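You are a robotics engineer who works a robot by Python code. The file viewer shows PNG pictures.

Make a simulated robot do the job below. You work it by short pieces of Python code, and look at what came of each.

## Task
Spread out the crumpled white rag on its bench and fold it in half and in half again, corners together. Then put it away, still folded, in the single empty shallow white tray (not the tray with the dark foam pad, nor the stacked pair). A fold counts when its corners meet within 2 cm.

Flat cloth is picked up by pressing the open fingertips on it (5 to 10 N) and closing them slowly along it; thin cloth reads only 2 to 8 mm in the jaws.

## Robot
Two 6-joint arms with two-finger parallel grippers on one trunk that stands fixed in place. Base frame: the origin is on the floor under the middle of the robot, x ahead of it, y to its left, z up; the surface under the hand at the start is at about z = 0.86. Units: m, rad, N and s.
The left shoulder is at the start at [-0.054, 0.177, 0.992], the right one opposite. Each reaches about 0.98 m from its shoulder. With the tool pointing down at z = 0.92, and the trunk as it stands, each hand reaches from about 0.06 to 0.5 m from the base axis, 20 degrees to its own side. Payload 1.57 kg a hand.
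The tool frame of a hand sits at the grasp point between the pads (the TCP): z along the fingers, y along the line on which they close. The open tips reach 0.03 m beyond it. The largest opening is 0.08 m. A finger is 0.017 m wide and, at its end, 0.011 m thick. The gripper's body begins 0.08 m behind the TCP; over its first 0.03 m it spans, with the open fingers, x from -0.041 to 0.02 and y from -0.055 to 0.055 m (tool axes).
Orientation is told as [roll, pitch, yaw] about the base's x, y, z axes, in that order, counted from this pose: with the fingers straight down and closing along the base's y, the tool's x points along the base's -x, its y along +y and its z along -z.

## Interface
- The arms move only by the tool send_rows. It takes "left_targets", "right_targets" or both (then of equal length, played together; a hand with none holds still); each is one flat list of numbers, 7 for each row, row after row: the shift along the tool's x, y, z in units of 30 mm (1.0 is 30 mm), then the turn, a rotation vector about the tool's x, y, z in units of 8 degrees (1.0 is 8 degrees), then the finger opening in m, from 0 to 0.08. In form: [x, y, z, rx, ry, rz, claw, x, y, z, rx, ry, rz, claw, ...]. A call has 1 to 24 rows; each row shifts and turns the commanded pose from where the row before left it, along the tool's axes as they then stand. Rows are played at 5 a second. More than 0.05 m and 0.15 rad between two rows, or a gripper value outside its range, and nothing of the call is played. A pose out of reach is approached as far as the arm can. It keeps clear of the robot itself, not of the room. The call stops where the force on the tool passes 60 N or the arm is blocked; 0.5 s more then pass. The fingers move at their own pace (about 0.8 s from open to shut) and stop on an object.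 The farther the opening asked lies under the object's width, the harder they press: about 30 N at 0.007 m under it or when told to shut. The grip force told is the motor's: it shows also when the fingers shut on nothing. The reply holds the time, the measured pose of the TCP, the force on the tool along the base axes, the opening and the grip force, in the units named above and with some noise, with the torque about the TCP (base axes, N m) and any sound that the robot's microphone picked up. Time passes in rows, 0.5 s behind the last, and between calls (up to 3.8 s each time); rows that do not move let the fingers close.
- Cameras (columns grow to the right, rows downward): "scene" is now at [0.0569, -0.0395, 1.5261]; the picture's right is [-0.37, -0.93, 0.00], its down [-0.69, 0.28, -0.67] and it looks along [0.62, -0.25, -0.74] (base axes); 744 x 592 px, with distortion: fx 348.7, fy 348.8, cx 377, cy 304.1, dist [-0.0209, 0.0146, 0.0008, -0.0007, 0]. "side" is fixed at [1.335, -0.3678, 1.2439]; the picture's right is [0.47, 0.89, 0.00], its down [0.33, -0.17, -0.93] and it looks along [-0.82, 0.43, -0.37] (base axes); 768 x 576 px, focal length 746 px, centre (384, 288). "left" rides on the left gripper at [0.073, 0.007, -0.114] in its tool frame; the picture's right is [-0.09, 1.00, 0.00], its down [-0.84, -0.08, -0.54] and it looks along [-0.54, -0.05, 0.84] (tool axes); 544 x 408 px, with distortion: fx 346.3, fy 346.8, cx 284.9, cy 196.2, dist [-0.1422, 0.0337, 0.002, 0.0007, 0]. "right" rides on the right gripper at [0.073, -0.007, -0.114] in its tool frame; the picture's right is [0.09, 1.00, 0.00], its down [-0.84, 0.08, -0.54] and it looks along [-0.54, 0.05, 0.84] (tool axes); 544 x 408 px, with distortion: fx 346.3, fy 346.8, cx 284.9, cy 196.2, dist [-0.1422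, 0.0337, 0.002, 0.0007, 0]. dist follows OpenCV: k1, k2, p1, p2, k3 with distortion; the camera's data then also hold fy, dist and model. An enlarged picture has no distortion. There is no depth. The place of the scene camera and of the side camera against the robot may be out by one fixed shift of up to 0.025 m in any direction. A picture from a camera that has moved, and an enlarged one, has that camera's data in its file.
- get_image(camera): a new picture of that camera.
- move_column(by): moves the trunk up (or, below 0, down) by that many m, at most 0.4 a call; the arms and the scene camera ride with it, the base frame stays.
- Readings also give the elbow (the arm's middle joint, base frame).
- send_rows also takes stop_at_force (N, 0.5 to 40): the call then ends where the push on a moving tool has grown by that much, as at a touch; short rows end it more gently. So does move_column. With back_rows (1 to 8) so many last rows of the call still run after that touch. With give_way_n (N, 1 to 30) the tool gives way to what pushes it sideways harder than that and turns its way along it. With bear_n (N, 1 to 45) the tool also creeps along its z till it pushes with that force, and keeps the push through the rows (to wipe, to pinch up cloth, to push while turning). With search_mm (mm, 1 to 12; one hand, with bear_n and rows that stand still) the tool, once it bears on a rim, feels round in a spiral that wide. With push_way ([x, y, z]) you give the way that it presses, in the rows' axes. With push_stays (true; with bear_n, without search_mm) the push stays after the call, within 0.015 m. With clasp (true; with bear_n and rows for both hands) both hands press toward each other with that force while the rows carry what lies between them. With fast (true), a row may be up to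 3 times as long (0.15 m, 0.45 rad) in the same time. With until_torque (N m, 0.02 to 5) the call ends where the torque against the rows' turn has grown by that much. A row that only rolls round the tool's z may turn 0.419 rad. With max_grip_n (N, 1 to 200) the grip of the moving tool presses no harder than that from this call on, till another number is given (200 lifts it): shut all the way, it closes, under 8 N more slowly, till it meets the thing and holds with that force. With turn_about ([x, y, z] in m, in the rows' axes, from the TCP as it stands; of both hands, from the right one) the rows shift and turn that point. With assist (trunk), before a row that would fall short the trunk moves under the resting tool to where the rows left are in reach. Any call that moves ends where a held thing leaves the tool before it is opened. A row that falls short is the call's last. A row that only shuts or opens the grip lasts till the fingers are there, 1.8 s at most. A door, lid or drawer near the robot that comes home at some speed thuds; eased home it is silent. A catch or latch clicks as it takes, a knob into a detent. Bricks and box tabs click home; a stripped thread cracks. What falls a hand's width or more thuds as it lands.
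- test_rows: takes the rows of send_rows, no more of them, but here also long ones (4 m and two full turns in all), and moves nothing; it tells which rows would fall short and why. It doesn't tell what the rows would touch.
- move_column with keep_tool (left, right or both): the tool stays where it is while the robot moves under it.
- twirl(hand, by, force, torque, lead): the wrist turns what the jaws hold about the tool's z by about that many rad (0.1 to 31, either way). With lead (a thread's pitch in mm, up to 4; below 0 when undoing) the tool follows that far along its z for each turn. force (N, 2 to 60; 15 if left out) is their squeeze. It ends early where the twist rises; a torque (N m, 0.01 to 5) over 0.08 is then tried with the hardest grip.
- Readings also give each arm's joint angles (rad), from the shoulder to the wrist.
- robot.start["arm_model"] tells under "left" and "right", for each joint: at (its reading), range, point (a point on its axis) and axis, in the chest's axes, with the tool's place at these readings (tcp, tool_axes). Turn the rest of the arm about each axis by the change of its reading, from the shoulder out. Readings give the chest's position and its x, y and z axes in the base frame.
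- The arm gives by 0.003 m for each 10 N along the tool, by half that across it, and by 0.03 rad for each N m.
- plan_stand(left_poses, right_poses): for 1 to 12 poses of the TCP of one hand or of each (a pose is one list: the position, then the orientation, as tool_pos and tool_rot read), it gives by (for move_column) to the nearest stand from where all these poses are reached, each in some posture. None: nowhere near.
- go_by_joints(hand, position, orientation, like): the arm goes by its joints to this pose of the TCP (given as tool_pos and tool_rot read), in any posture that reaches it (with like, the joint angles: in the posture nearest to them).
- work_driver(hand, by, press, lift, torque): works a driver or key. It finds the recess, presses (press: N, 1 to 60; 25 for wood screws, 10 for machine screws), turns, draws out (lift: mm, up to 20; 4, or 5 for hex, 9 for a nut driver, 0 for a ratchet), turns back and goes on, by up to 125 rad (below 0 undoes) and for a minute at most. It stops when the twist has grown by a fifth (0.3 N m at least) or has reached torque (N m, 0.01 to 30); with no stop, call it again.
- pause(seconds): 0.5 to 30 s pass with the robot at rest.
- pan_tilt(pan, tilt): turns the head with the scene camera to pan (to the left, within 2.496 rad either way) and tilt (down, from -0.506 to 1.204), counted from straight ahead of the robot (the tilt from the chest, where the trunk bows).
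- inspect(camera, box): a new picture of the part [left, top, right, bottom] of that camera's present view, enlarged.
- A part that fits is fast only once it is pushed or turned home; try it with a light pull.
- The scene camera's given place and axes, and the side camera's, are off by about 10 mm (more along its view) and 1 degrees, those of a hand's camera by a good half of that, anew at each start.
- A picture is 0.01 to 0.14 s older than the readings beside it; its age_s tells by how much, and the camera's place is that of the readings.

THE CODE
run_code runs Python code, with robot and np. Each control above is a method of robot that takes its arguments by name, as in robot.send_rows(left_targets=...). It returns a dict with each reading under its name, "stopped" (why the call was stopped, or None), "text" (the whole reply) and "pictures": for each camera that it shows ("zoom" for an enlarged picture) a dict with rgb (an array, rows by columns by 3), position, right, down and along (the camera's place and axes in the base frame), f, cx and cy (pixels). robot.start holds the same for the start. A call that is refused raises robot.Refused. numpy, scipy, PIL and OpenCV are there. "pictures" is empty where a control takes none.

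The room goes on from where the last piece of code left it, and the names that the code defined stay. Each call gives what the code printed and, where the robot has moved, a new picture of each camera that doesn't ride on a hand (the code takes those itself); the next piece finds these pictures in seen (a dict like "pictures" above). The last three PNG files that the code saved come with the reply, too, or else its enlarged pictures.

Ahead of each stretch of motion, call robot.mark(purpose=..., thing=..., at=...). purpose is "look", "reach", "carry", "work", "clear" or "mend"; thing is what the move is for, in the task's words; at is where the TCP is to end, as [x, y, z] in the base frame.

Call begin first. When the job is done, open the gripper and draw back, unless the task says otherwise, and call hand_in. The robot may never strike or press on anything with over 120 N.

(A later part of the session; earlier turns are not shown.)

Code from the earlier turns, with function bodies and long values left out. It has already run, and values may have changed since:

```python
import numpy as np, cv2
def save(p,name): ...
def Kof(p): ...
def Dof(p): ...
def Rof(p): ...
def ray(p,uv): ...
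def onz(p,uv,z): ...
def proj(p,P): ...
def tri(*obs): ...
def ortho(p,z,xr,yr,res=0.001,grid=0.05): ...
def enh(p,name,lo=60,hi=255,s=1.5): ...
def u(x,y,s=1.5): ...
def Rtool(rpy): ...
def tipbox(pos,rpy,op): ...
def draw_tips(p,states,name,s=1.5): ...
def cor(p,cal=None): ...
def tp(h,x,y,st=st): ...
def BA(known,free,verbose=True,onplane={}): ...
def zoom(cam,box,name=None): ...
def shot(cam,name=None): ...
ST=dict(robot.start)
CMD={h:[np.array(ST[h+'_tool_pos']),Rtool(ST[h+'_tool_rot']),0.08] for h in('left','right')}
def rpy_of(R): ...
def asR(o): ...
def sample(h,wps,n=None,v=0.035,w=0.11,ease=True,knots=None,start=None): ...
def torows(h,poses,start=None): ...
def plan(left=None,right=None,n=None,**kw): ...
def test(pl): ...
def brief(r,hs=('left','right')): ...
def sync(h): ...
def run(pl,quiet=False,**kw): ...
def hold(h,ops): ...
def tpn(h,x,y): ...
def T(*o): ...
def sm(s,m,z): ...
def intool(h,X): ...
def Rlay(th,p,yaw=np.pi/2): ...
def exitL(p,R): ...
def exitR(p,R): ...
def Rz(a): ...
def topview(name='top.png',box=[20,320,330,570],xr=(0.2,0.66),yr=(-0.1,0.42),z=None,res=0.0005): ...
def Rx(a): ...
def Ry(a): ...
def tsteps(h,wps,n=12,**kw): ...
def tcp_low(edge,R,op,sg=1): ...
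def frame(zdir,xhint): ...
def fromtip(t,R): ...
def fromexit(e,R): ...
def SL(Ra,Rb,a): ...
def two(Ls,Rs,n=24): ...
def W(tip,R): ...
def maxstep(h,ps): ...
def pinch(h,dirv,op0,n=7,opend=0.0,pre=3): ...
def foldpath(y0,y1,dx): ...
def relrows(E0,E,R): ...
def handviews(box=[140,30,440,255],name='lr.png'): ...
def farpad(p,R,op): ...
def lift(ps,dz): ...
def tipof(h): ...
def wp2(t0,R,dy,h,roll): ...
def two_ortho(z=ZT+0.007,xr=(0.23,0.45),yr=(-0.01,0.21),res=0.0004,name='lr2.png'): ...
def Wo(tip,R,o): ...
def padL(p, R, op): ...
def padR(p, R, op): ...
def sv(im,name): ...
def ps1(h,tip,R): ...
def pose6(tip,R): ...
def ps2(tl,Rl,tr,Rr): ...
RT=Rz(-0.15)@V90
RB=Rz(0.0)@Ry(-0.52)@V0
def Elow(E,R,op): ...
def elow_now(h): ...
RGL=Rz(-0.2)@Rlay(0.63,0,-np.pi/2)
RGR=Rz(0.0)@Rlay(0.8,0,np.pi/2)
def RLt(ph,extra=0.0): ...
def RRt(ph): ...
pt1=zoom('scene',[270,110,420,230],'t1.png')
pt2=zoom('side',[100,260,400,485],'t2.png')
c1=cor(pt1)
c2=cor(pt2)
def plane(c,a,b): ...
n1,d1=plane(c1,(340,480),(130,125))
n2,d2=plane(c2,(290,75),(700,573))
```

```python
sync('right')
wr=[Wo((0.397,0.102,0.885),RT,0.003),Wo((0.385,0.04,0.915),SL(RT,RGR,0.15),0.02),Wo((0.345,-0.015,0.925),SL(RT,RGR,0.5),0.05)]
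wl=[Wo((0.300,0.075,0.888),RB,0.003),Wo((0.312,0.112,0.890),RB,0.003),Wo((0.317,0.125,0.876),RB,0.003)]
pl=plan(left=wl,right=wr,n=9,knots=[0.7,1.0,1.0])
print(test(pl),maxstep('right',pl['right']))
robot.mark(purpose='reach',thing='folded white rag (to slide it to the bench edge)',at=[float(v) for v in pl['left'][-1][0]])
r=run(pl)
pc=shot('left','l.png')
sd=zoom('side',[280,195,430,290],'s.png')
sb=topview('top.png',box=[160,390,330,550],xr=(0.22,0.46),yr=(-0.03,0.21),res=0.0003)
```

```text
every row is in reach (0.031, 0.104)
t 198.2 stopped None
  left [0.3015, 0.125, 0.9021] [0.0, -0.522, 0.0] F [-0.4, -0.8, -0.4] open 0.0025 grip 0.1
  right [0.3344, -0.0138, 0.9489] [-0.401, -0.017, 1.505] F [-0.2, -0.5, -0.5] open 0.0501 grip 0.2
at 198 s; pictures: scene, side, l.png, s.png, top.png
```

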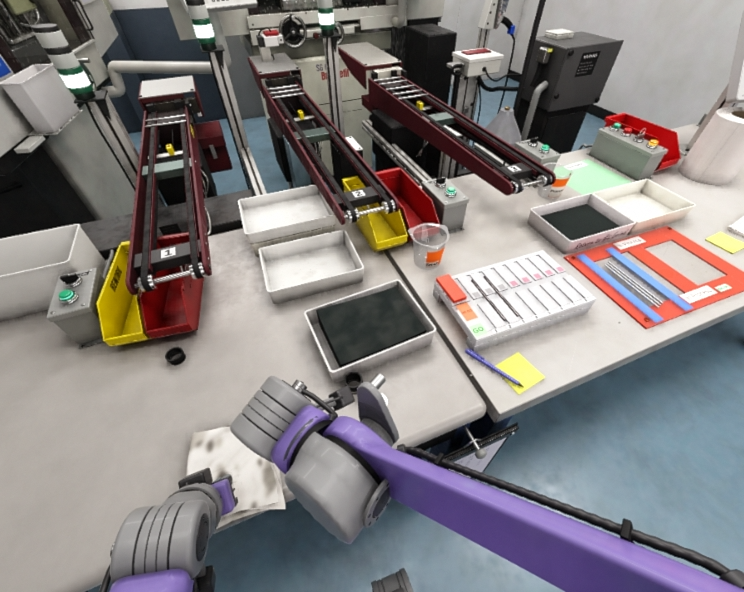

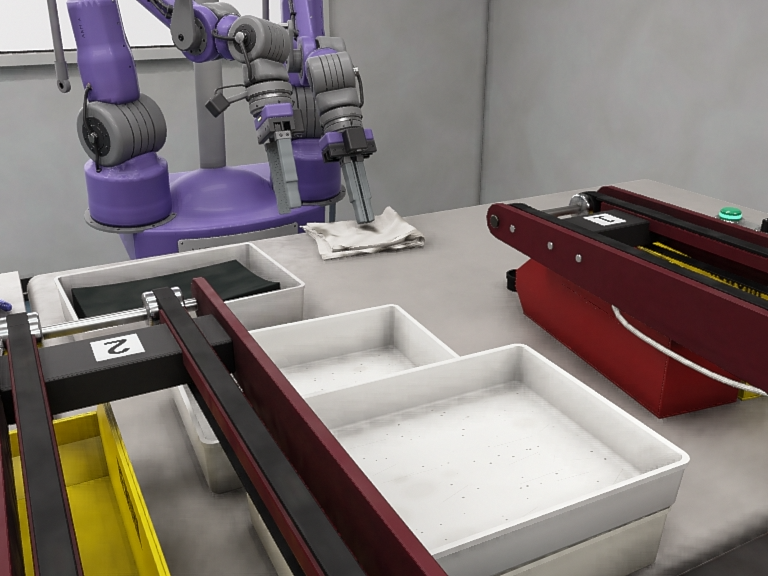

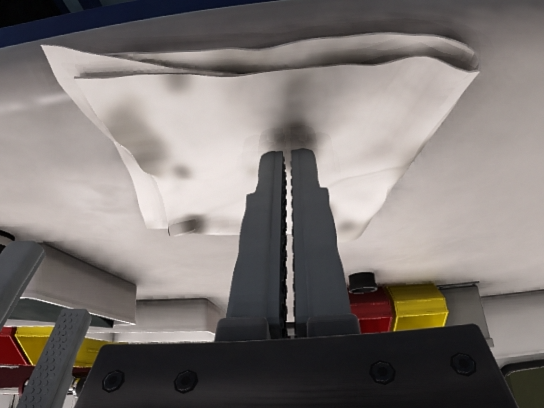

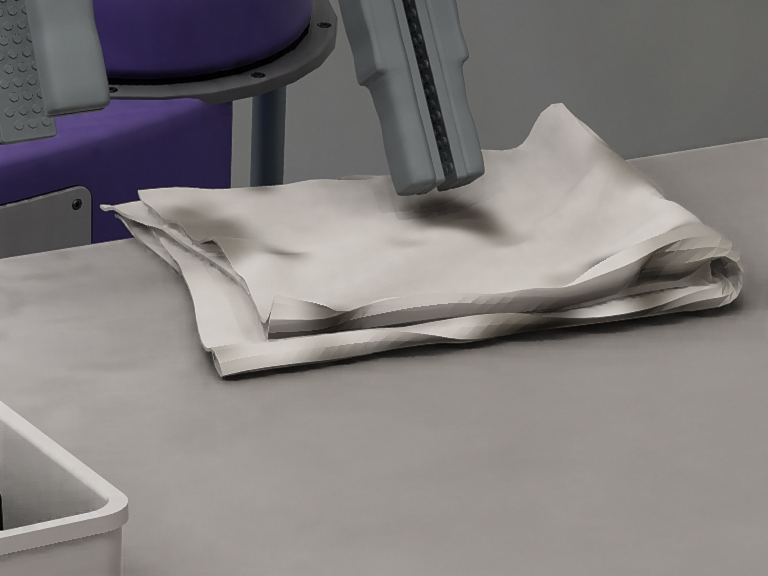

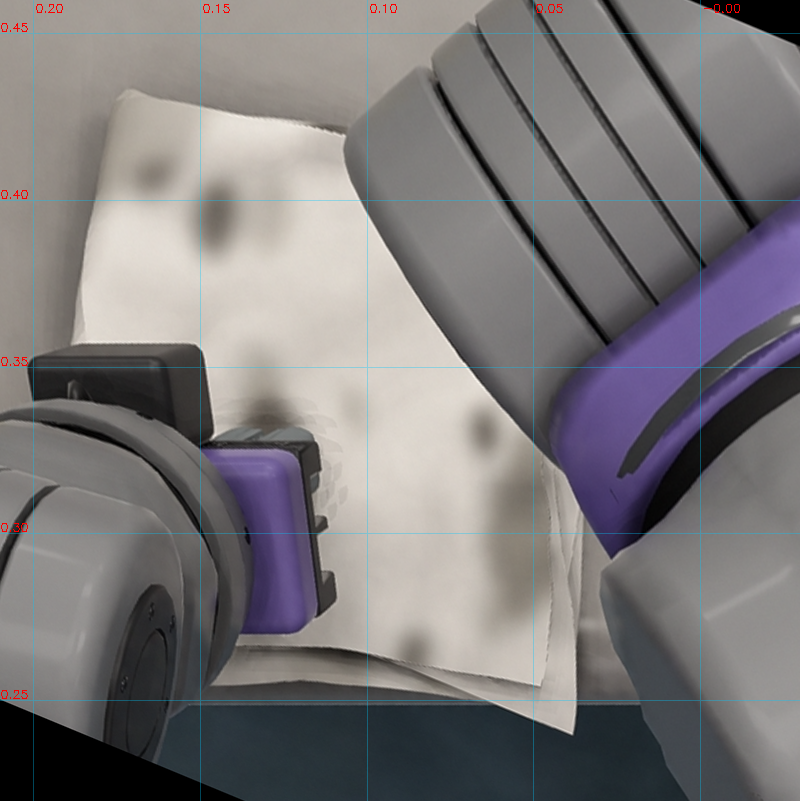

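```python
pl1=zoom('left',[130,190,220,258],'l0.png'); enh(pl1,'l.png',60,255,2)
sd2=zoom('side',[305,230,365,275],'s.png')
pr1=shot('right','r.png')
```

```text
at 198 s; pictures: l.png, s.png, r.png
```

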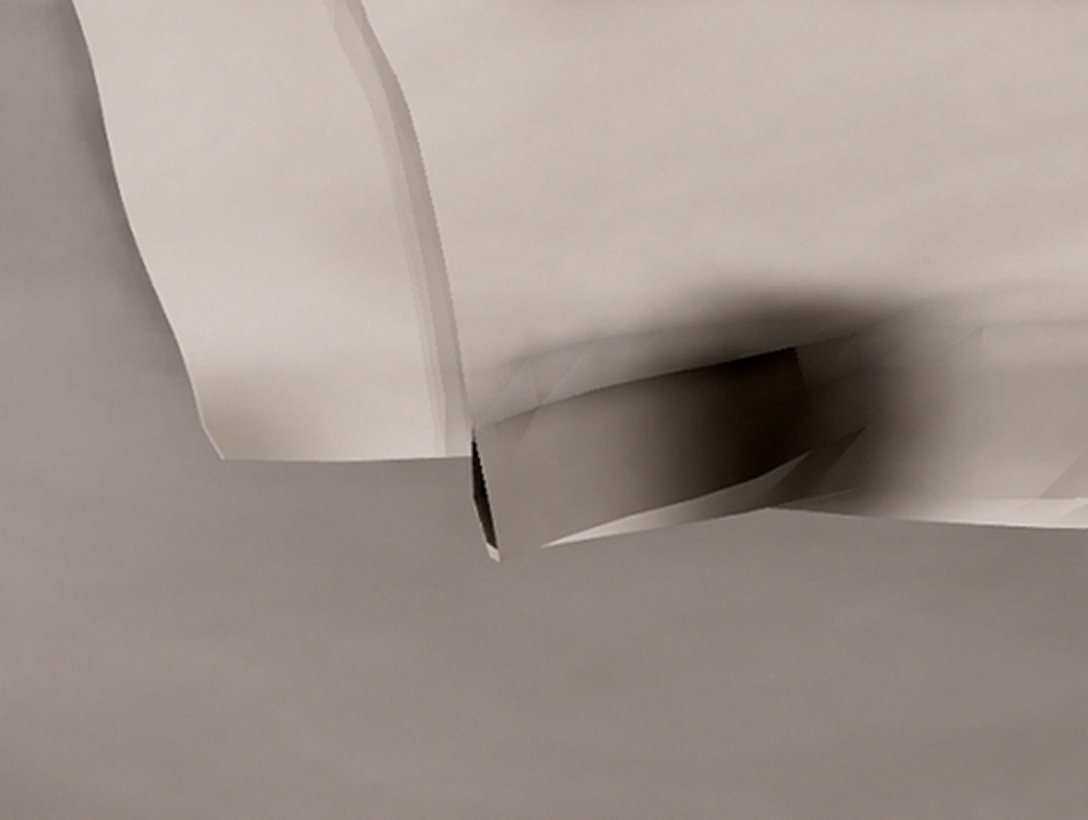

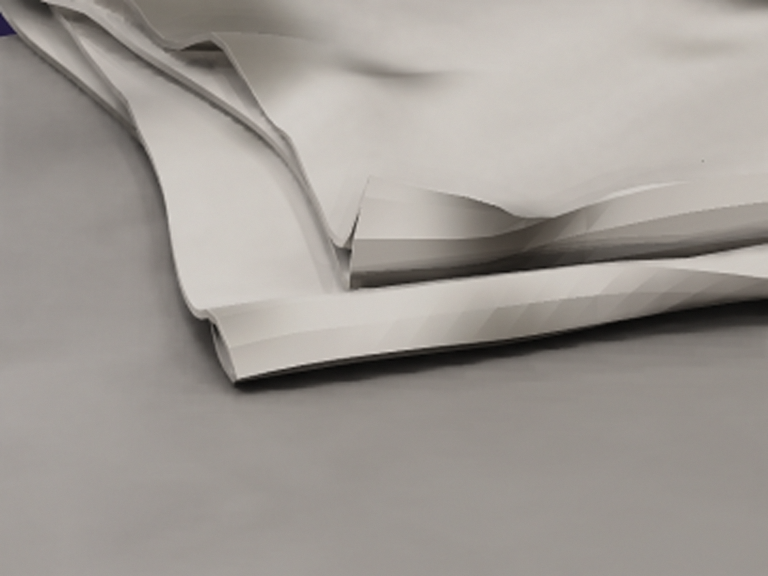

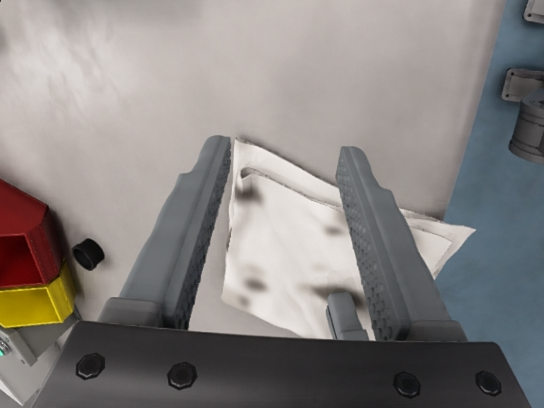

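```python
pr2=zoom('right',[210,125,300,193],'r0.png'); enh(pr2,'r.png',60,255,2)
pr3=zoom('right',[410,200,490,260],'r1.png'); enh(pr3,'r2.png',60,255,2)
```

```text
at 198 s; pictures: r.png, r1.png, r2.png
```

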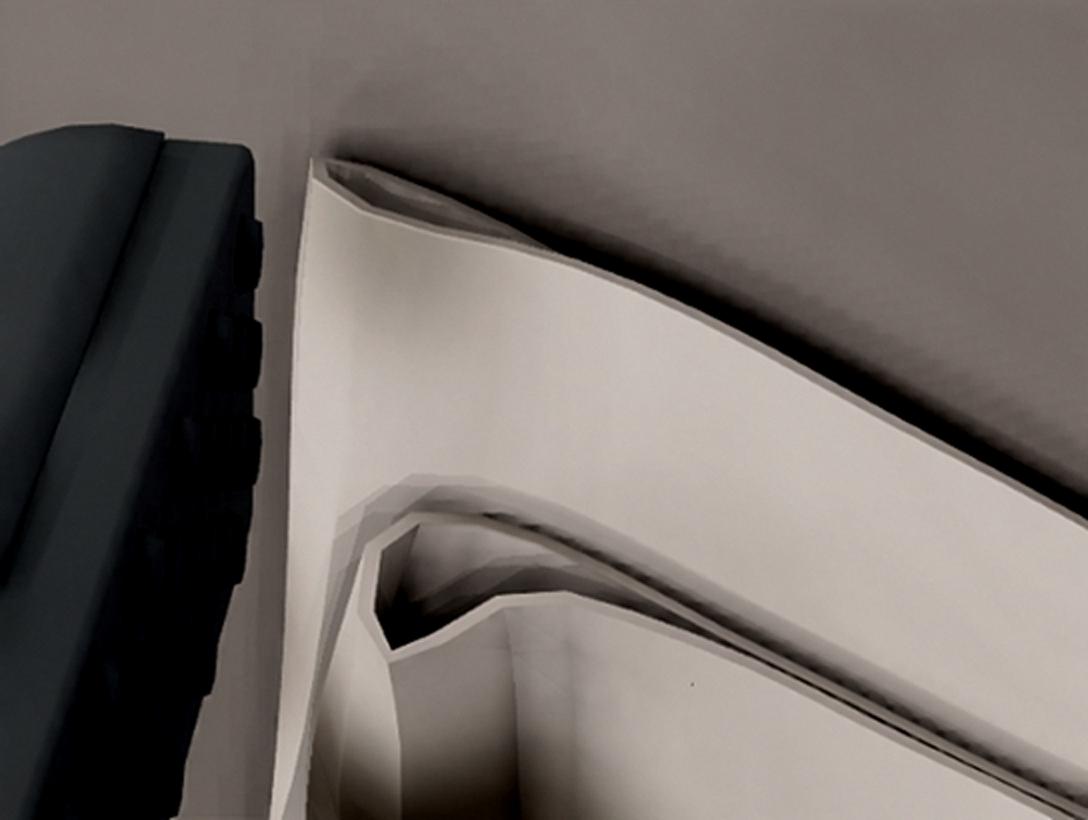

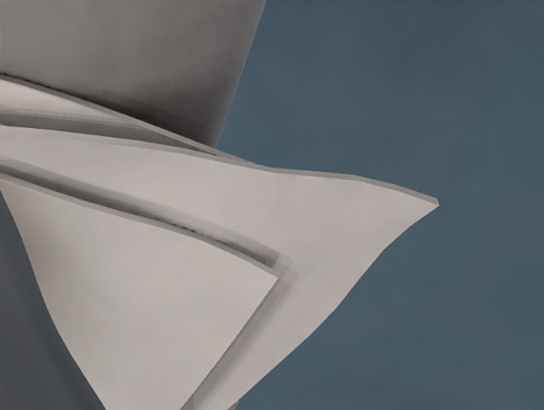

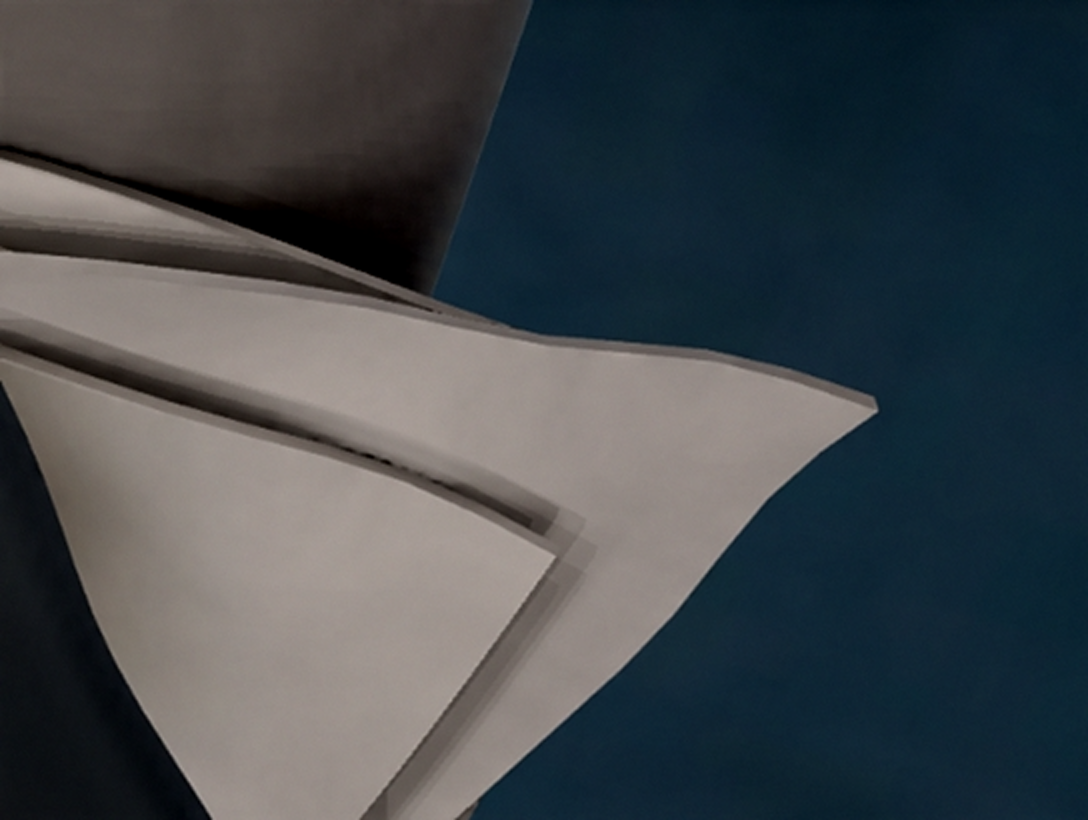

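```python
import inspect as _ins
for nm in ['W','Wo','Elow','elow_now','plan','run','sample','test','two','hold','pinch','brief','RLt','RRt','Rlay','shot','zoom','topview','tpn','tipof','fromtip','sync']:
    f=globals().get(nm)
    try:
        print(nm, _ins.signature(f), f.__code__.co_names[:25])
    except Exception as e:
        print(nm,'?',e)
print(CMD)
p=shot('scene','scene.png'); p=shot('side','side.png')
topview('top.png',box=[160,390,330,550],xr=(0.22,0.46),yr=(-0.03,0.21),res=0.0003)
```

```text
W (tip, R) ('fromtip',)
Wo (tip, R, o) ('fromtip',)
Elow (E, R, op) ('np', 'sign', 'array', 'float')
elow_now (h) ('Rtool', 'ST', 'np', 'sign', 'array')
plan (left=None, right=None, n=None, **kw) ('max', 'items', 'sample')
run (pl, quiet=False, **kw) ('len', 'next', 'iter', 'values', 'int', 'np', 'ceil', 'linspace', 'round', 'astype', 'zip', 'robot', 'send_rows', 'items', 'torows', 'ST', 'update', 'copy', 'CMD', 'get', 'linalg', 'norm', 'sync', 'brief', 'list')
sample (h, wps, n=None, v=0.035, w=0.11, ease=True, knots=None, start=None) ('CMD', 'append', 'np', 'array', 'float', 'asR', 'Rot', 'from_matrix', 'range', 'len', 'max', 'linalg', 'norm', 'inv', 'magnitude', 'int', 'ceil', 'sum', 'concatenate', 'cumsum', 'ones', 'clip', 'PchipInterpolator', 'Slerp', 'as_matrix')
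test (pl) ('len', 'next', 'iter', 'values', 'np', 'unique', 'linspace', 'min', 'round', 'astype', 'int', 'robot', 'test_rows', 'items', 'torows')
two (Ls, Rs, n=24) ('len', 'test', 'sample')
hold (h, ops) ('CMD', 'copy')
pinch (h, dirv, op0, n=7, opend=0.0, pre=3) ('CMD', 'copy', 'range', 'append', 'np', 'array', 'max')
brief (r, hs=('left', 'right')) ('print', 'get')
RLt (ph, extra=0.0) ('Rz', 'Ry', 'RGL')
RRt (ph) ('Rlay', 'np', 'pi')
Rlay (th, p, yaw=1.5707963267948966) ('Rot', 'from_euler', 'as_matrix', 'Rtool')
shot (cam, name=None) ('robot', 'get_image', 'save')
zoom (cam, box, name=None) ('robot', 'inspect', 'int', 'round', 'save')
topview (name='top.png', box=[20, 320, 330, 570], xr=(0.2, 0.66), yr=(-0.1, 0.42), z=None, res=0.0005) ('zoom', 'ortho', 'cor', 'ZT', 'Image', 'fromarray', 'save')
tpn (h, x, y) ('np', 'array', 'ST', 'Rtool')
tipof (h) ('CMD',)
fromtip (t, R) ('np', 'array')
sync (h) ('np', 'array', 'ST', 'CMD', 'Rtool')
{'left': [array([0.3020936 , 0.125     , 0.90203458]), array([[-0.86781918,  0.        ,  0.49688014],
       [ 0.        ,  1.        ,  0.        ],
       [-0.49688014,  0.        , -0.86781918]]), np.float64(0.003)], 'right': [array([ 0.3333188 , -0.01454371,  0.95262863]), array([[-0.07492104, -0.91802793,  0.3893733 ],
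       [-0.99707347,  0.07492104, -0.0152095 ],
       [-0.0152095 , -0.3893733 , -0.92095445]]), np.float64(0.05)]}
at 198 s; pictures: scene.png, side.png, top.png
```

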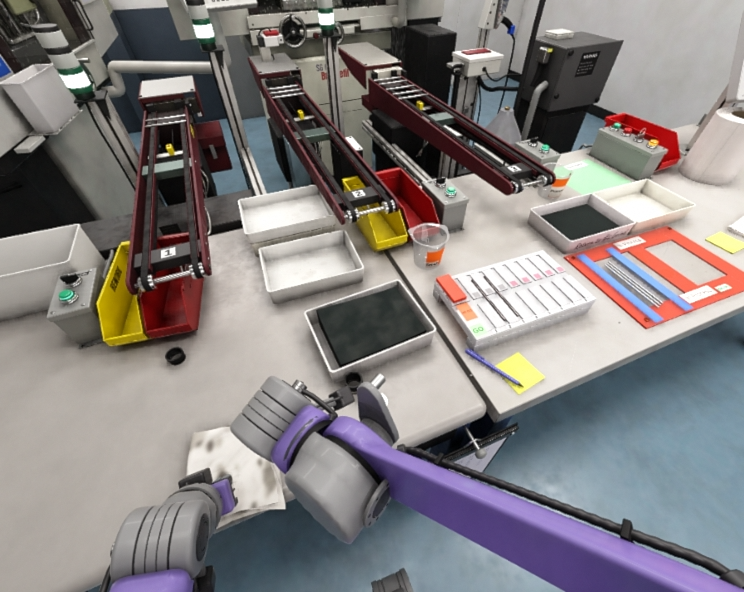

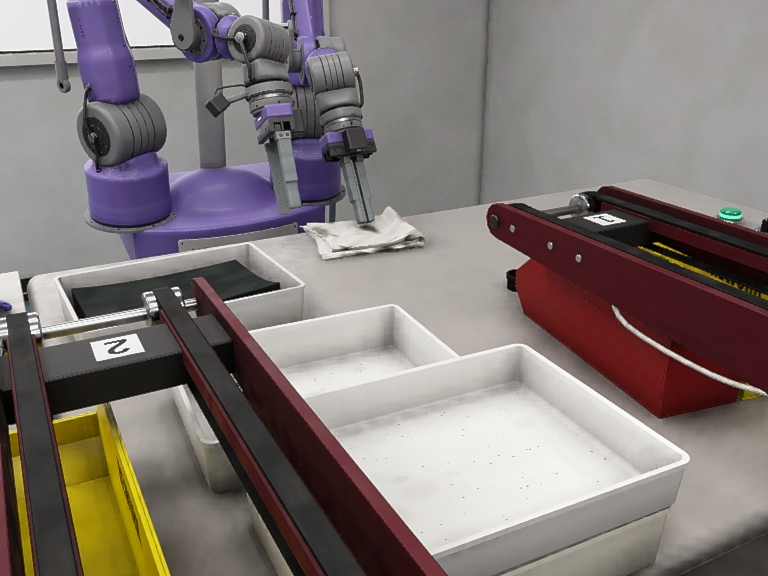

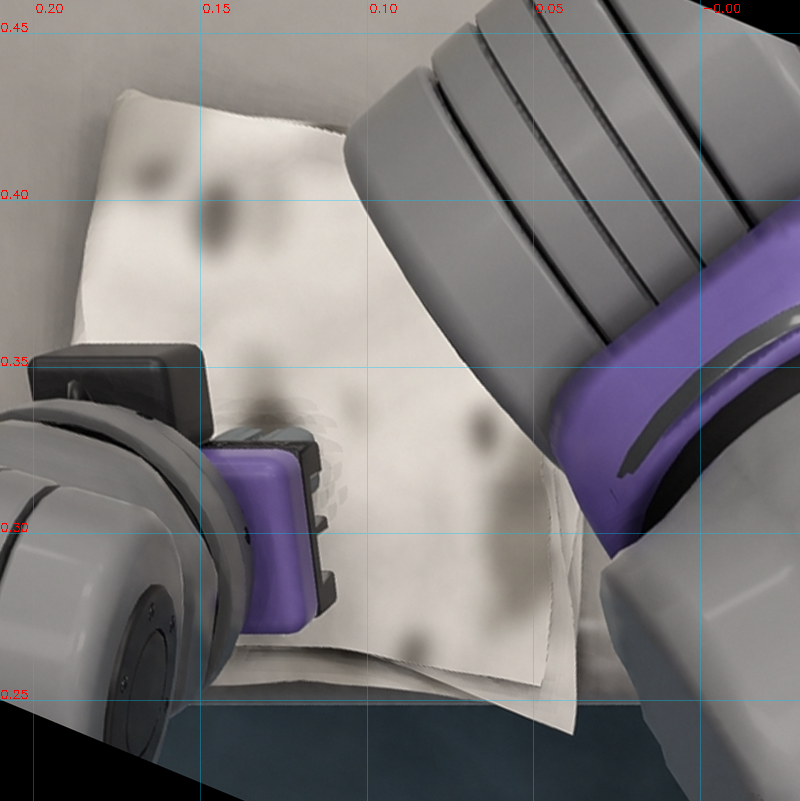

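```python
import dis, io, contextlib
np.set_printoptions(precision=4,suppress=True)
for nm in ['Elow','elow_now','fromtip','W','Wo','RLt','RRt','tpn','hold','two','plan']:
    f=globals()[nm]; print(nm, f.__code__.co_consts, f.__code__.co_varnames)
print('RGR',RGR); print('RGL',RGL); print('RB',RB)
print(Elow(np.array([0.25,0.05,0.86]),RGR,0.07))
print(W(np.array([0.3,0.1,0.87]),RB))
print([k for k in ST.keys()])
print(ST['left'] if 'left' in ST else None)
dis.dis(Elow)
```

```text
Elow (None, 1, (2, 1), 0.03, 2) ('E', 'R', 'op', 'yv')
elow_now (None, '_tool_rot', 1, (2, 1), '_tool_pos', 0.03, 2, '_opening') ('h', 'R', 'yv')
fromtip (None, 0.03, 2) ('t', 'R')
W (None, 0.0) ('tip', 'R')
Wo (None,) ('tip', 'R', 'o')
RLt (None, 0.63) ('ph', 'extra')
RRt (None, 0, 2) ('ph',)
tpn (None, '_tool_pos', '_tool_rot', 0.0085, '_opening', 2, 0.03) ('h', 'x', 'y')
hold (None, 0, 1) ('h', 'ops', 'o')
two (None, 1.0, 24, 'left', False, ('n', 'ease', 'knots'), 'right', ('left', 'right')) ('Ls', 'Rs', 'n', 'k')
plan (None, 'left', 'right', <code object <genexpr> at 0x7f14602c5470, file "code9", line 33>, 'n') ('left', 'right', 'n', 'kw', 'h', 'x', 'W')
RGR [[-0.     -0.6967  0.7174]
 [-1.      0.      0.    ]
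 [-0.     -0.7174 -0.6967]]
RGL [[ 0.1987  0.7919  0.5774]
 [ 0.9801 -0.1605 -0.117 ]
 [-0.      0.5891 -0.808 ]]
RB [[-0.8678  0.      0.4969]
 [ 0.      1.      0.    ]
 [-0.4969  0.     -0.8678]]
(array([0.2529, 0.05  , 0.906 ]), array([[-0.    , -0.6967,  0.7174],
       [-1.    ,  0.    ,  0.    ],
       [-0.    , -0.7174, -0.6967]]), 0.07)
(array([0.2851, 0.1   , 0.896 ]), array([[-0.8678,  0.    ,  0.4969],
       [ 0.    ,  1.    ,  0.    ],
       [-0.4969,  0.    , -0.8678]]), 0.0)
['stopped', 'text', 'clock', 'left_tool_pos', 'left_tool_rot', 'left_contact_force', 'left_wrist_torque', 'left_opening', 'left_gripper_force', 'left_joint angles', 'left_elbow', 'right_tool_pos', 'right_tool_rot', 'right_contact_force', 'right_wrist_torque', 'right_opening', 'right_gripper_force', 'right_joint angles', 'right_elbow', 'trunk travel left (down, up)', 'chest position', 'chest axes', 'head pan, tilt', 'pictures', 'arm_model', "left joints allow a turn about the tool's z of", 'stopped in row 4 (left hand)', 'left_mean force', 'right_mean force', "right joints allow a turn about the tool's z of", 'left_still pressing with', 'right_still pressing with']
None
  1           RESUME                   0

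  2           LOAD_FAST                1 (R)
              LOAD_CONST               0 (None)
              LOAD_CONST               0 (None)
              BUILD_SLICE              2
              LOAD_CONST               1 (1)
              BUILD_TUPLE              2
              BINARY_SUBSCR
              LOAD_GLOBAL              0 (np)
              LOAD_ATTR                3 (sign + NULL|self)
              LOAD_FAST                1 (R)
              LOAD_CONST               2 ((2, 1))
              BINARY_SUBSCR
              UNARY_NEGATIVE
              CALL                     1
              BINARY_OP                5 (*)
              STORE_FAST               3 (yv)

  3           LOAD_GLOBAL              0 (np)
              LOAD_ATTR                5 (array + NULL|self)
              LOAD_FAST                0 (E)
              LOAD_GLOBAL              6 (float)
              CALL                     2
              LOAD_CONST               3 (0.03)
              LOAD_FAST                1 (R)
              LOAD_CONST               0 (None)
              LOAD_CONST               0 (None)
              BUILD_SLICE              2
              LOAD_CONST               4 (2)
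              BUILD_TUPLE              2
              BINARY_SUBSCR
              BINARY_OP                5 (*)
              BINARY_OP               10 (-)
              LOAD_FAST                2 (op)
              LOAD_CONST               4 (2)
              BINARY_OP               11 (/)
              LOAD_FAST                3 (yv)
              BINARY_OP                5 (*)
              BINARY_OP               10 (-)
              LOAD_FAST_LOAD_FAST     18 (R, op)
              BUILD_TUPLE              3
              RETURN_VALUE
at 198 s; pictures: none, as the robot has not moved
```

```python
t0=tipof('left'); print(t0)
pw=list(RB.T@np.array([0,0,-1.0]))
tA=np.array([t0[0],t0[1],0.8685])
tB=tA+np.array([-0.025,0,0]); RB2=Rz(0.07)@RB
robot.mark(purpose='work',thing='folded rag',at=[float(x) for x in fromtip(tB,RB2)])
ps=[(fromtip(t0+(tA-t0)*a,RB),RB,0.003) for a in (0.55,1.0,1.0,1.0)]
for a in (1-np.cos(np.linspace(0,np.pi,9)[1:]))/2:
    R=Rz(0.07*a)@RB
    ps.append((fromtip(tA+(tB-tA)*a,R),R,0.003))
r=run({'left':ps},bear_n=4,push_way=pw)
print(r['text'][:600])
sync('left'); print(tipof('left'))
topview('top.png',box=[160,390,330,550],xr=(0.20,0.46),yr=(-0.03,0.23),res=0.0003)
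zoom('side',[280,195,430,290],'sz.png')
```

```text
[0.317 0.125 0.876]
t 200.9 stopped None
  left [0.2784, 0.123, 0.8928] [0.002, -0.522, 0.067] F [0.2, 0.1, 3.3] open 0.0025 grip 0.1
clock: 200.9
left_tool_pos: [0.2784, 0.123, 0.8928]
left_tool_rot: [0.002, -0.522, 0.067]
left_contact_force: [0.2, 0.1, 3.3]
left_wrist_torque: [0.01, -0.05, -0.03]
left_opening: 0.0025
left_gripper_force: 0.1
left_joint angles: [-0.286, -0.4, 0.0, 2.231, -0.257, 0.953, 0.438]
left_elbow: [-0.1346, 0.2147, 1.3248]
right_tool_pos: [0.3345, -0.0134, 0.949]
right_tool_rot: [-0.401, -0.018, 1.504]
right_contact_force: [0.0, 0.0, -0.4]
right_wrist_torque: [0.02, 0.05, -0.02]
right_opening: 0.0501
right_gripper_force: 0.1
right_joint angles: [-0.538, -0.188, 0.0, 2.016, -0.309, 1.115, -0.89]
right_
[0.2933 0.1241 0.8668]
at 201 s; pictures: scene, side, top.png, sz.png
```

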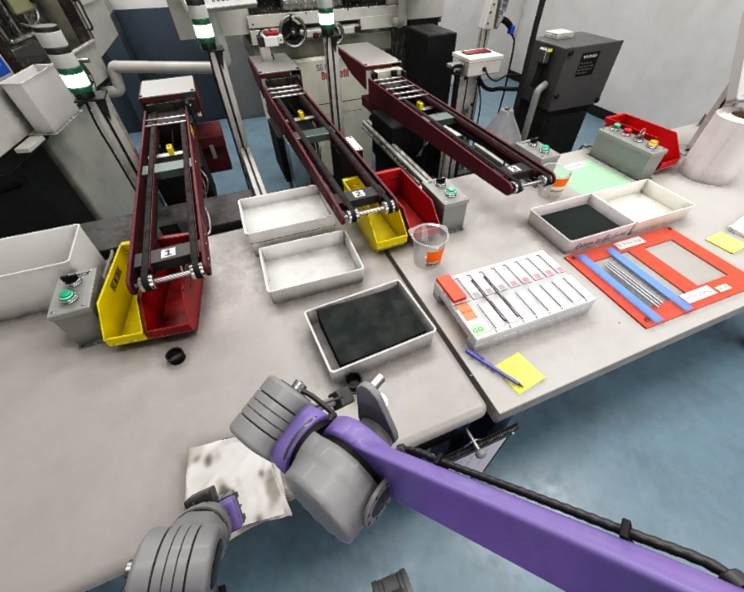

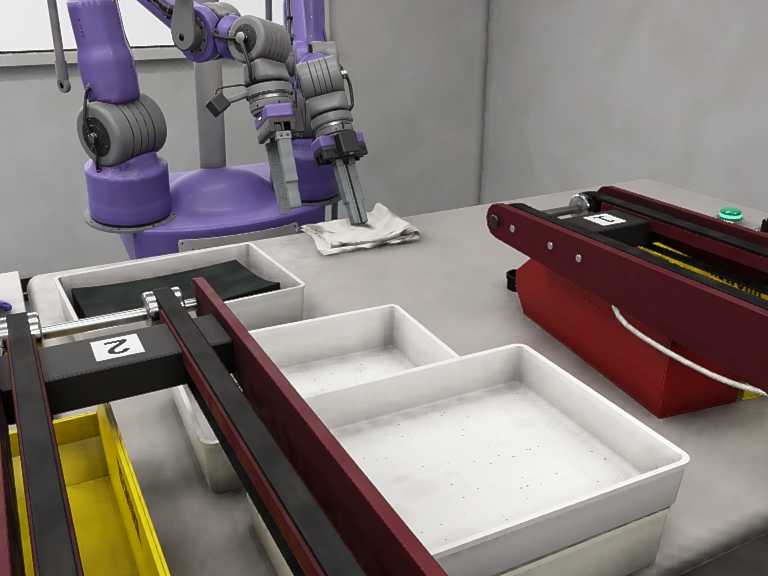

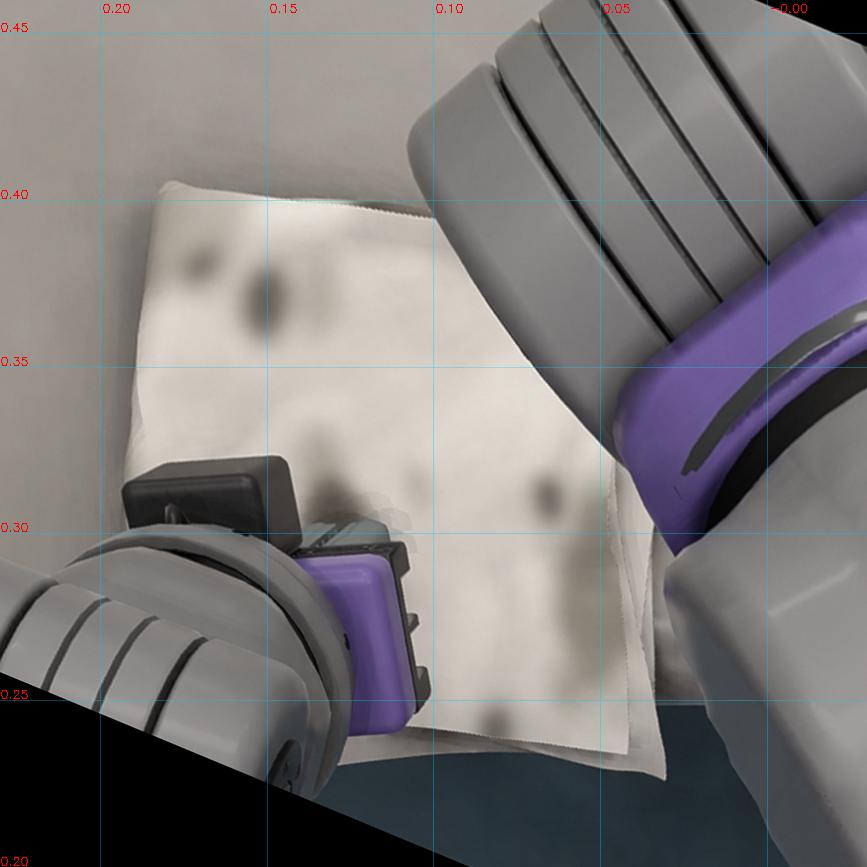

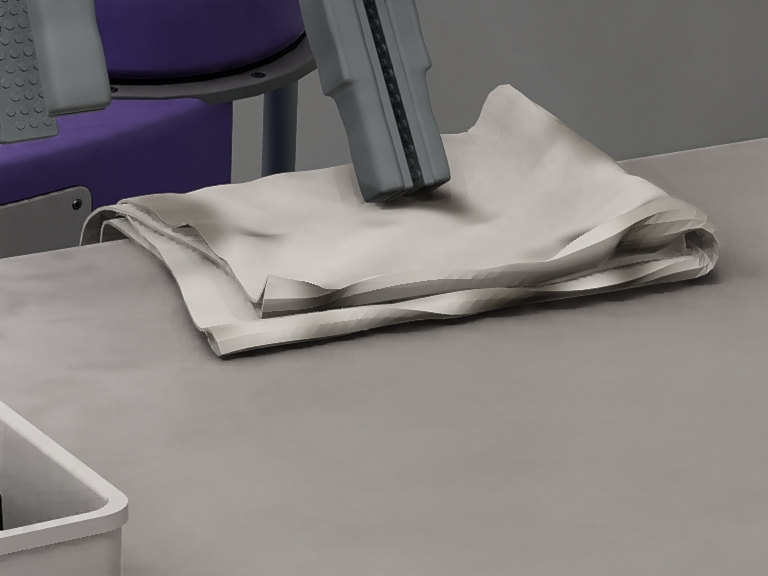

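```python
pr=shot('right','r.png'); pl_=shot('left','l.png')
sc=zoom('scene',[235,480,315,545],'sc.png')
print(pr['position'],pl_['position'])
```

```text
[ 0.2916 -0.086   1.0557] [0.1571 0.1212 0.9545]
at 201 s; pictures: r.png, l.png, sc.png
```

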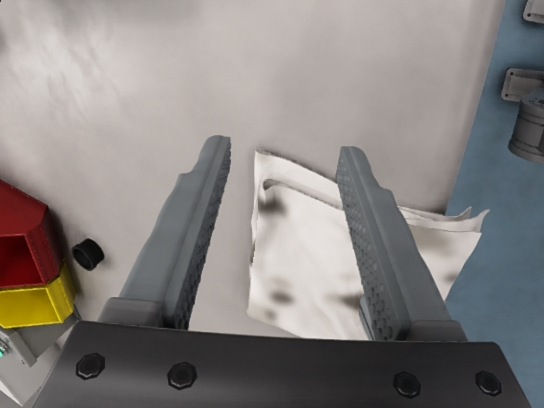

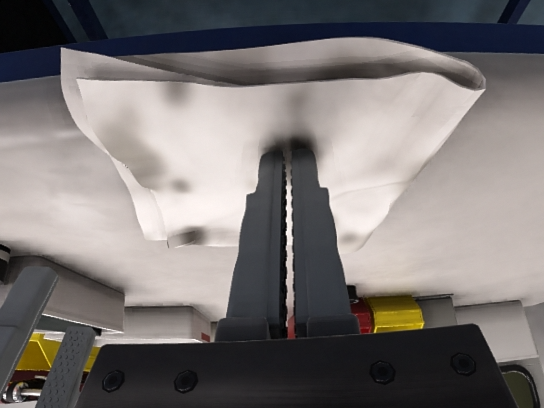

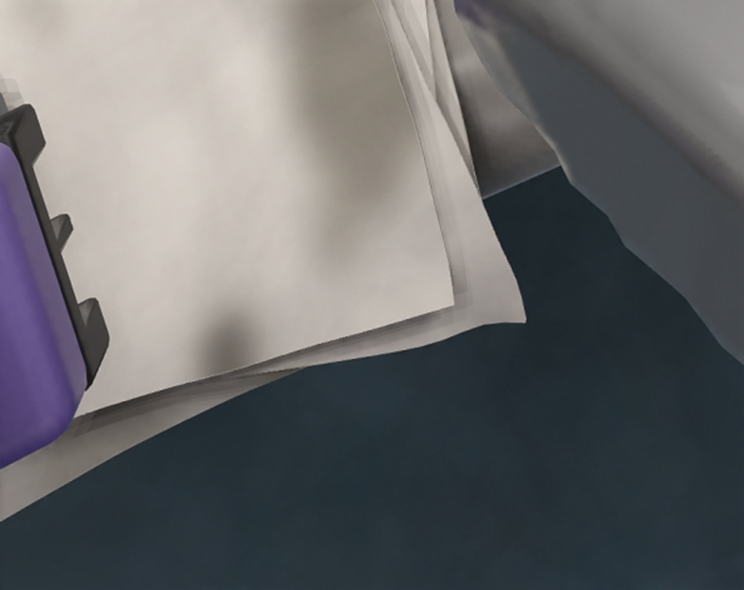

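```python
zr=zoom('right',[410,180,510,255],'zr.png')
zl=zoom('left',[40,20,200,140],'zl.png')
zl2=zoom('left',[340,10,500,130],'zl2.png')
```

```text
at 201 s; pictures: zr.png, zl.png, zl2.png
```

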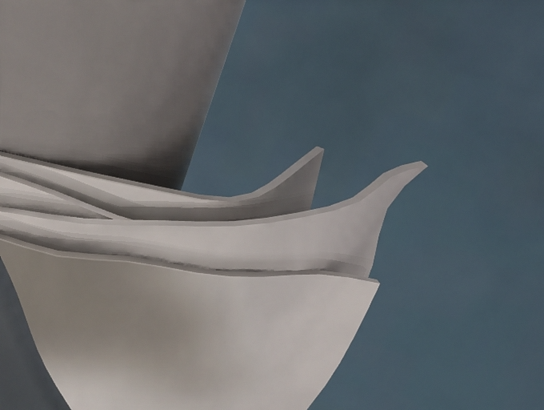

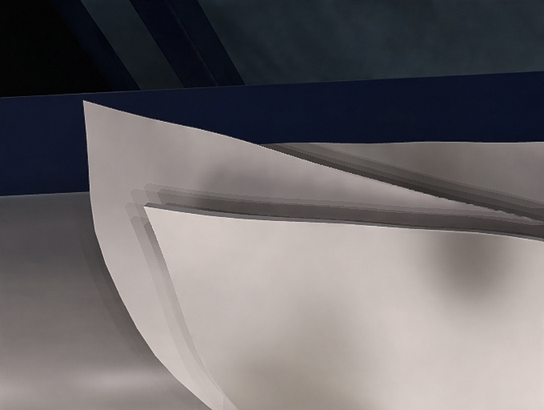

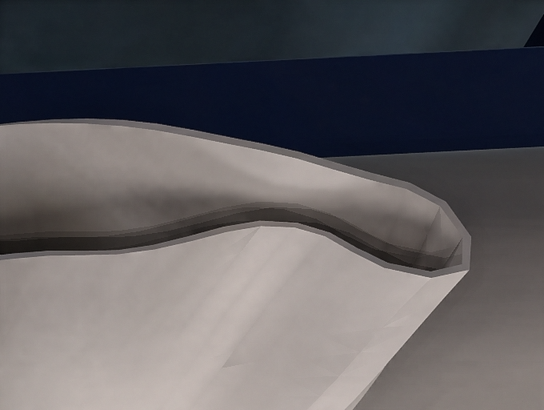

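```python
print('L3',T((zr,(425,164)),(zl,(84,100))))
print('L4',T((zr,(378,282)),(zl,(145,206))))
print('L3 sc',T((zr,(425,164)),(sc,(525,322))), 'L4 sc',T((zr,(378,282)),(sc,(454,305))))
for z in (0.86,0.85,0.845,0.84,0.835): print(z,'C',onz(zr,(321,149),z))
for nm,uv in [('loop',(468,268)),('top1',(265,226)),('top2',(400,272)),('bot1',(100,121)),('bot2',(320,157)),('bot3',(420,190))]:
    print(nm,[np.round(onz(zl2,uv,z),4) for z in (0.85,0.86,0.87,0.88)])
print('bench edge', onz(zl2,(500,149),0.855), onz(zl2,(500,149),0.85),onz(zl2,(500,149),0.845), onz(zl,(20,196),0.85), onz(zr,(200,150),0.85),onz(zr,(200,150),0.855))
```

```text
L3 (array([0.2327, 0.0339, 0.8394]), [array([-1.1,  0.3]), array([-0.9, -0.6])])
L4 (array([0.2364, 0.0434, 0.8549]), [array([-1.6,  0.5]), array([-1.4, -1. ])])
L3 sc (array([0.2322, 0.0339, 0.8385]), [array([ 2.7, -1.9]), array([-2. , -0.9])]) L4 sc (array([0.2358, 0.0433, 0.8542]), [array([ 3.3, -2.1]), array([-2.3, -1.3])])
0.86 C [0.2511 0.0223 0.86  ]
0.85 C [0.2491 0.0278 0.85  ]
0.845 C [0.248  0.0306 0.845 ]
0.84 C [0.247  0.0333 0.84  ]
0.835 C [0.246  0.0361 0.835 ]
loop [array([0.264 , 0.2135, 0.85  ]), array([0.2538, 0.2046, 0.86  ]), array([0.2436, 0.1958, 0.87  ]), array([0.2333, 0.187 , 0.88  ])]
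top1 [array([0.2547, 0.1812, 0.85  ]), array([0.2454, 0.1755, 0.86  ]), array([0.236 , 0.1698, 0.87  ]), array([0.2267, 0.164 , 0.88  ])]
top2 [array([0.2642, 0.2039, 0.85  ]), array([0.254 , 0.1959, 0.86  ]), array([0.2437, 0.188 , 0.87  ]), array([0.2335, 0.1801, 0.88  ])]
bot1 [array([0.2376, 0.1556, 0.85  ]), array([0.2299, 0.1523, 0.86  ]), array([0.2222, 0.149 , 0.87  ]), array([0.2145, 0.1457, 0.88  ])]
bot2 [array([0.2441, 0.1843, 0.85  ]), array([0.2358, 0.1783, 0.86  ]), array([0.2275, 0.1722, 0.87  ]), array([0.2191, 0.1662, 0.88  ])]
bot3 [array([0.2499, 0.1996, 0.85  ]), array([0.241 , 0.1921, 0.86  ]), array([0.2321, 0.1846, 0.87  ]), array([0.2233, 0.1771, 0.88  ])]
bench edge [0.2399 0.2027 0.855 ] [0.2441 0.2067 0.85  ] [0.2483 0.2108 0.845 ] [0.2455 0.0275 0.85  ] [0.262  0.0317 0.85  ] [0.2628 0.0288 0.855 ]
at 201 s; pictures: none, as the robot has not moved
```

```python
sync('left')
RL0=CMD['left'][1]; 
Lw=[Wo(np.array([0.288,0.130,0.895]),SL(RL0,RGL,0.12),0.012),
    Wo(np.array([0.262,0.160,0.912]),SL(RL0,RGL,0.6),0.05),
    Elow(np.array([0.213,0.181,0.872]),RGL,0.08),
    Elow(np.array([0.214,0.181,0.848]),RGL,0.08)]
RR0=CMD['right'][1]
Rw=[Elow(np.array([0.300,-0.008,0.915]),SL(RR0,RGR,0.15),0.055),
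    Elow(np.array([0.245,0.025,0.903]),SL(RR0,RGR,0.6),0.07),
    Elow(np.array([0.207,0.052,0.868]),RGR,0.076),
    Elow(np.array([0.207,0.055,0.846]),RGR,0.076)]
dis.dis(two) if False else None
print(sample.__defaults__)
pl=plan(left=Lw,right=Rw,n=22,knots=[0,0.16,0.5,0.85,1.0])
print(maxstep('left',pl['left']),maxstep('right',pl['right']))
print(test(pl))
def edges(p):
    pos,R,op=p; yv=R[:,1]*np.sign(-R[2,1]) if abs(R[2,1])>1e-3 else R[:,1]
    t=pos+0.03*R[:,2]
    return t+yv*(op/2+0.011), t-yv*(op/2)
for a,b in zip(pl['left'],pl['right']): print(np.round(edges(a),3).ravel(), np.round(edges(b),3).ravel())
```

```text
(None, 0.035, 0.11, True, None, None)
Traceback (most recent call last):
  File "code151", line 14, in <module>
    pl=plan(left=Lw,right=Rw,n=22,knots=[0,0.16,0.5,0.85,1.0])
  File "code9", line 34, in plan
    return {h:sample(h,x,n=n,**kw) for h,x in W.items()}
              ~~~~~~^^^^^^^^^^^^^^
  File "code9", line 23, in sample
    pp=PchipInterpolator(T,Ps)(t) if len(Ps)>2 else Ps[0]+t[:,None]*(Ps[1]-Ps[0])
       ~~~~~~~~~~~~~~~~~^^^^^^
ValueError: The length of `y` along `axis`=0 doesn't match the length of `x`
at 201 s; pictures: none, as the robot has not moved
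```

```python
pl=plan(left=Lw,right=Rw,n=22,knots=[0.16,0.5,0.85,1.0])
print(maxstep('left',pl['left']),maxstep('right',pl['right']))
print(test(pl))
def edges(p):
    pos,R,op=p; yv=R[:,1]*np.sign(-R[2,1]) if abs(R[2,1])>1e-3 else R[:,1]
    t=pos+0.03*R[:,2]
    return t+yv*(op/2+0.011), t-yv*(op/2)
for a,b in zip(pl['left'],pl['right']): print(np.round(edges(a),3).ravel(), np.round(edges(b),3).ravel())
```

```text
(0.017, 0.213) (0.018, 0.045)
every row is in reach
[0.292 0.112 0.878 0.292 0.129 0.879] [ 0.304 -0.011  0.911  0.361 -0.015  0.937]
[0.286 0.113 0.893 0.289 0.136 0.896] [ 0.29  -0.007  0.91   0.349 -0.011  0.939]
[0.276 0.117 0.897 0.285 0.147 0.904] [ 0.275 -0.001  0.908  0.336 -0.004  0.941]
[0.263 0.124 0.899 0.282 0.159 0.912] [0.26  0.009 0.905 0.323 0.005 0.943]
[0.249 0.132 0.898 0.279 0.168 0.919] [0.247 0.018 0.901 0.311 0.015 0.944]
[0.237 0.141 0.895 0.279 0.173 0.924] [0.237 0.025 0.897 0.302 0.023 0.945]
[0.23  0.147 0.892 0.279 0.175 0.925] [0.229 0.03  0.893 0.293 0.028 0.943]
[0.224 0.153 0.889 0.278 0.177 0.926] [0.221 0.036 0.888 0.285 0.034 0.94 ]
[0.218 0.159 0.884 0.277 0.177 0.925] [0.213 0.041 0.882 0.277 0.039 0.937]
[0.213 0.165 0.879 0.276 0.177 0.924] [0.207 0.045 0.876 0.27  0.044 0.933]
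[0.209 0.172 0.874 0.276 0.175 0.922] [0.202 0.048 0.87  0.265 0.048 0.929]
[0.206 0.177 0.87  0.276 0.172 0.921] [0.2   0.051 0.865 0.261 0.05  0.925]
[0.204 0.183 0.865 0.276 0.168 0.919] [0.199 0.052 0.86  0.26  0.052 0.922]
[0.204 0.183 0.863 0.276 0.168 0.916] [0.199 0.053 0.857 0.26  0.053 0.919]
[0.204 0.183 0.86  0.276 0.168 0.914] [0.199 0.053 0.853 0.26  0.053 0.916]
[0.204 0.183 0.857 0.276 0.168 0.911] [0.199 0.054 0.85  0.26  0.054 0.913]
[0.204 0.183 0.854 0.276 0.168 0.908] [0.199 0.054 0.847 0.26  0.054 0.91 ]
[0.205 0.183 0.851 0.277 0.168 0.905] [0.199 0.055 0.845 0.26  0.055 0.907]
[0.205 0.183 0.848 0.277 0.168 0.902] [0.199 0.055 0.842 0.26  0.055 0.905]
[0.205 0.183 0.845 0.277 0.168 0.899] [0.199 0.055 0.84  0.26  0.055 0.903]
[0.205 0.183 0.843 0.277 0.168 0.896] [0.199 0.055 0.839 0.26  0.055 0.901]
[0.205 0.183 0.842 0.277 0.168 0.895] [0.199 0.055 0.838 0.26  0.055 0.901]
at 201 s; pictures: scene, side
```

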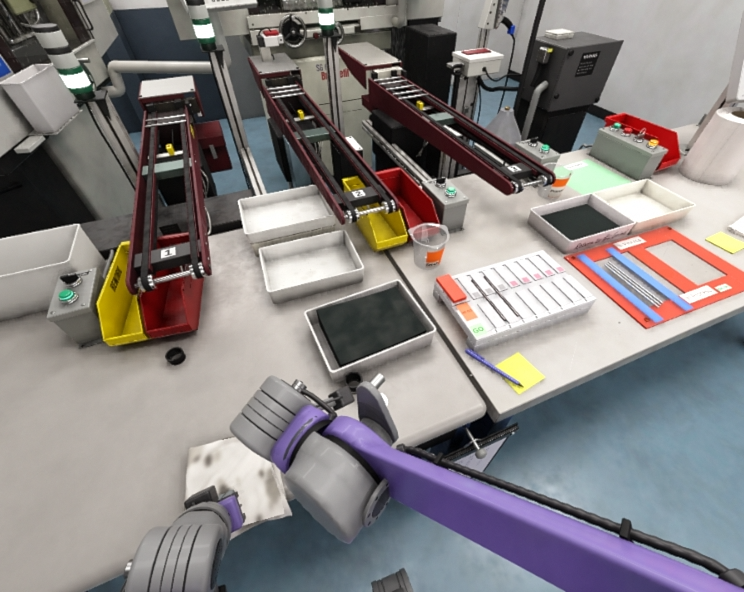

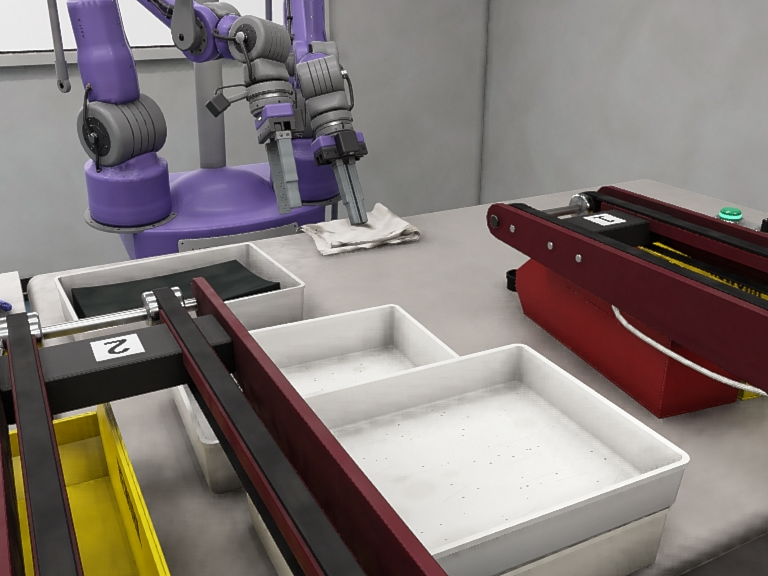

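```python
pl=plan(left=Lw,right=Rw,n=18,knots=[2/18,9/18,15/18,1.0],ease=False)
print(maxstep('left',pl['left']),maxstep('right',pl['right']))
robot.mark(purpose='reach',thing='folded rag',at=[float(x) for x in Lw[-1][0]])
r=run(pl)
print(elow_now('left'),elow_now('right'))
pr=shot('right','r.png'); pl_=shot('left','l.png')
topview('top.png',box=[160,390,330,550],xr=(0.20,0.46),yr=(-0.03,0.23),res=0.0003)
```

```text
(0.031, 0.259) (0.027, 0.07)
Traceback (most recent call last):
  File "code153", line 4, in <module>
    r=run(pl)
  File "code9", line 45, in run
    r=robot.send_rows(**{h+'_targets':torows(h,ps[a:b]) for h,ps in pl.items()},**kw); ST.update(r)
Refused: row 1 steps farther than a row can; nothing moved
at 201 s; pictures: scene, side
```

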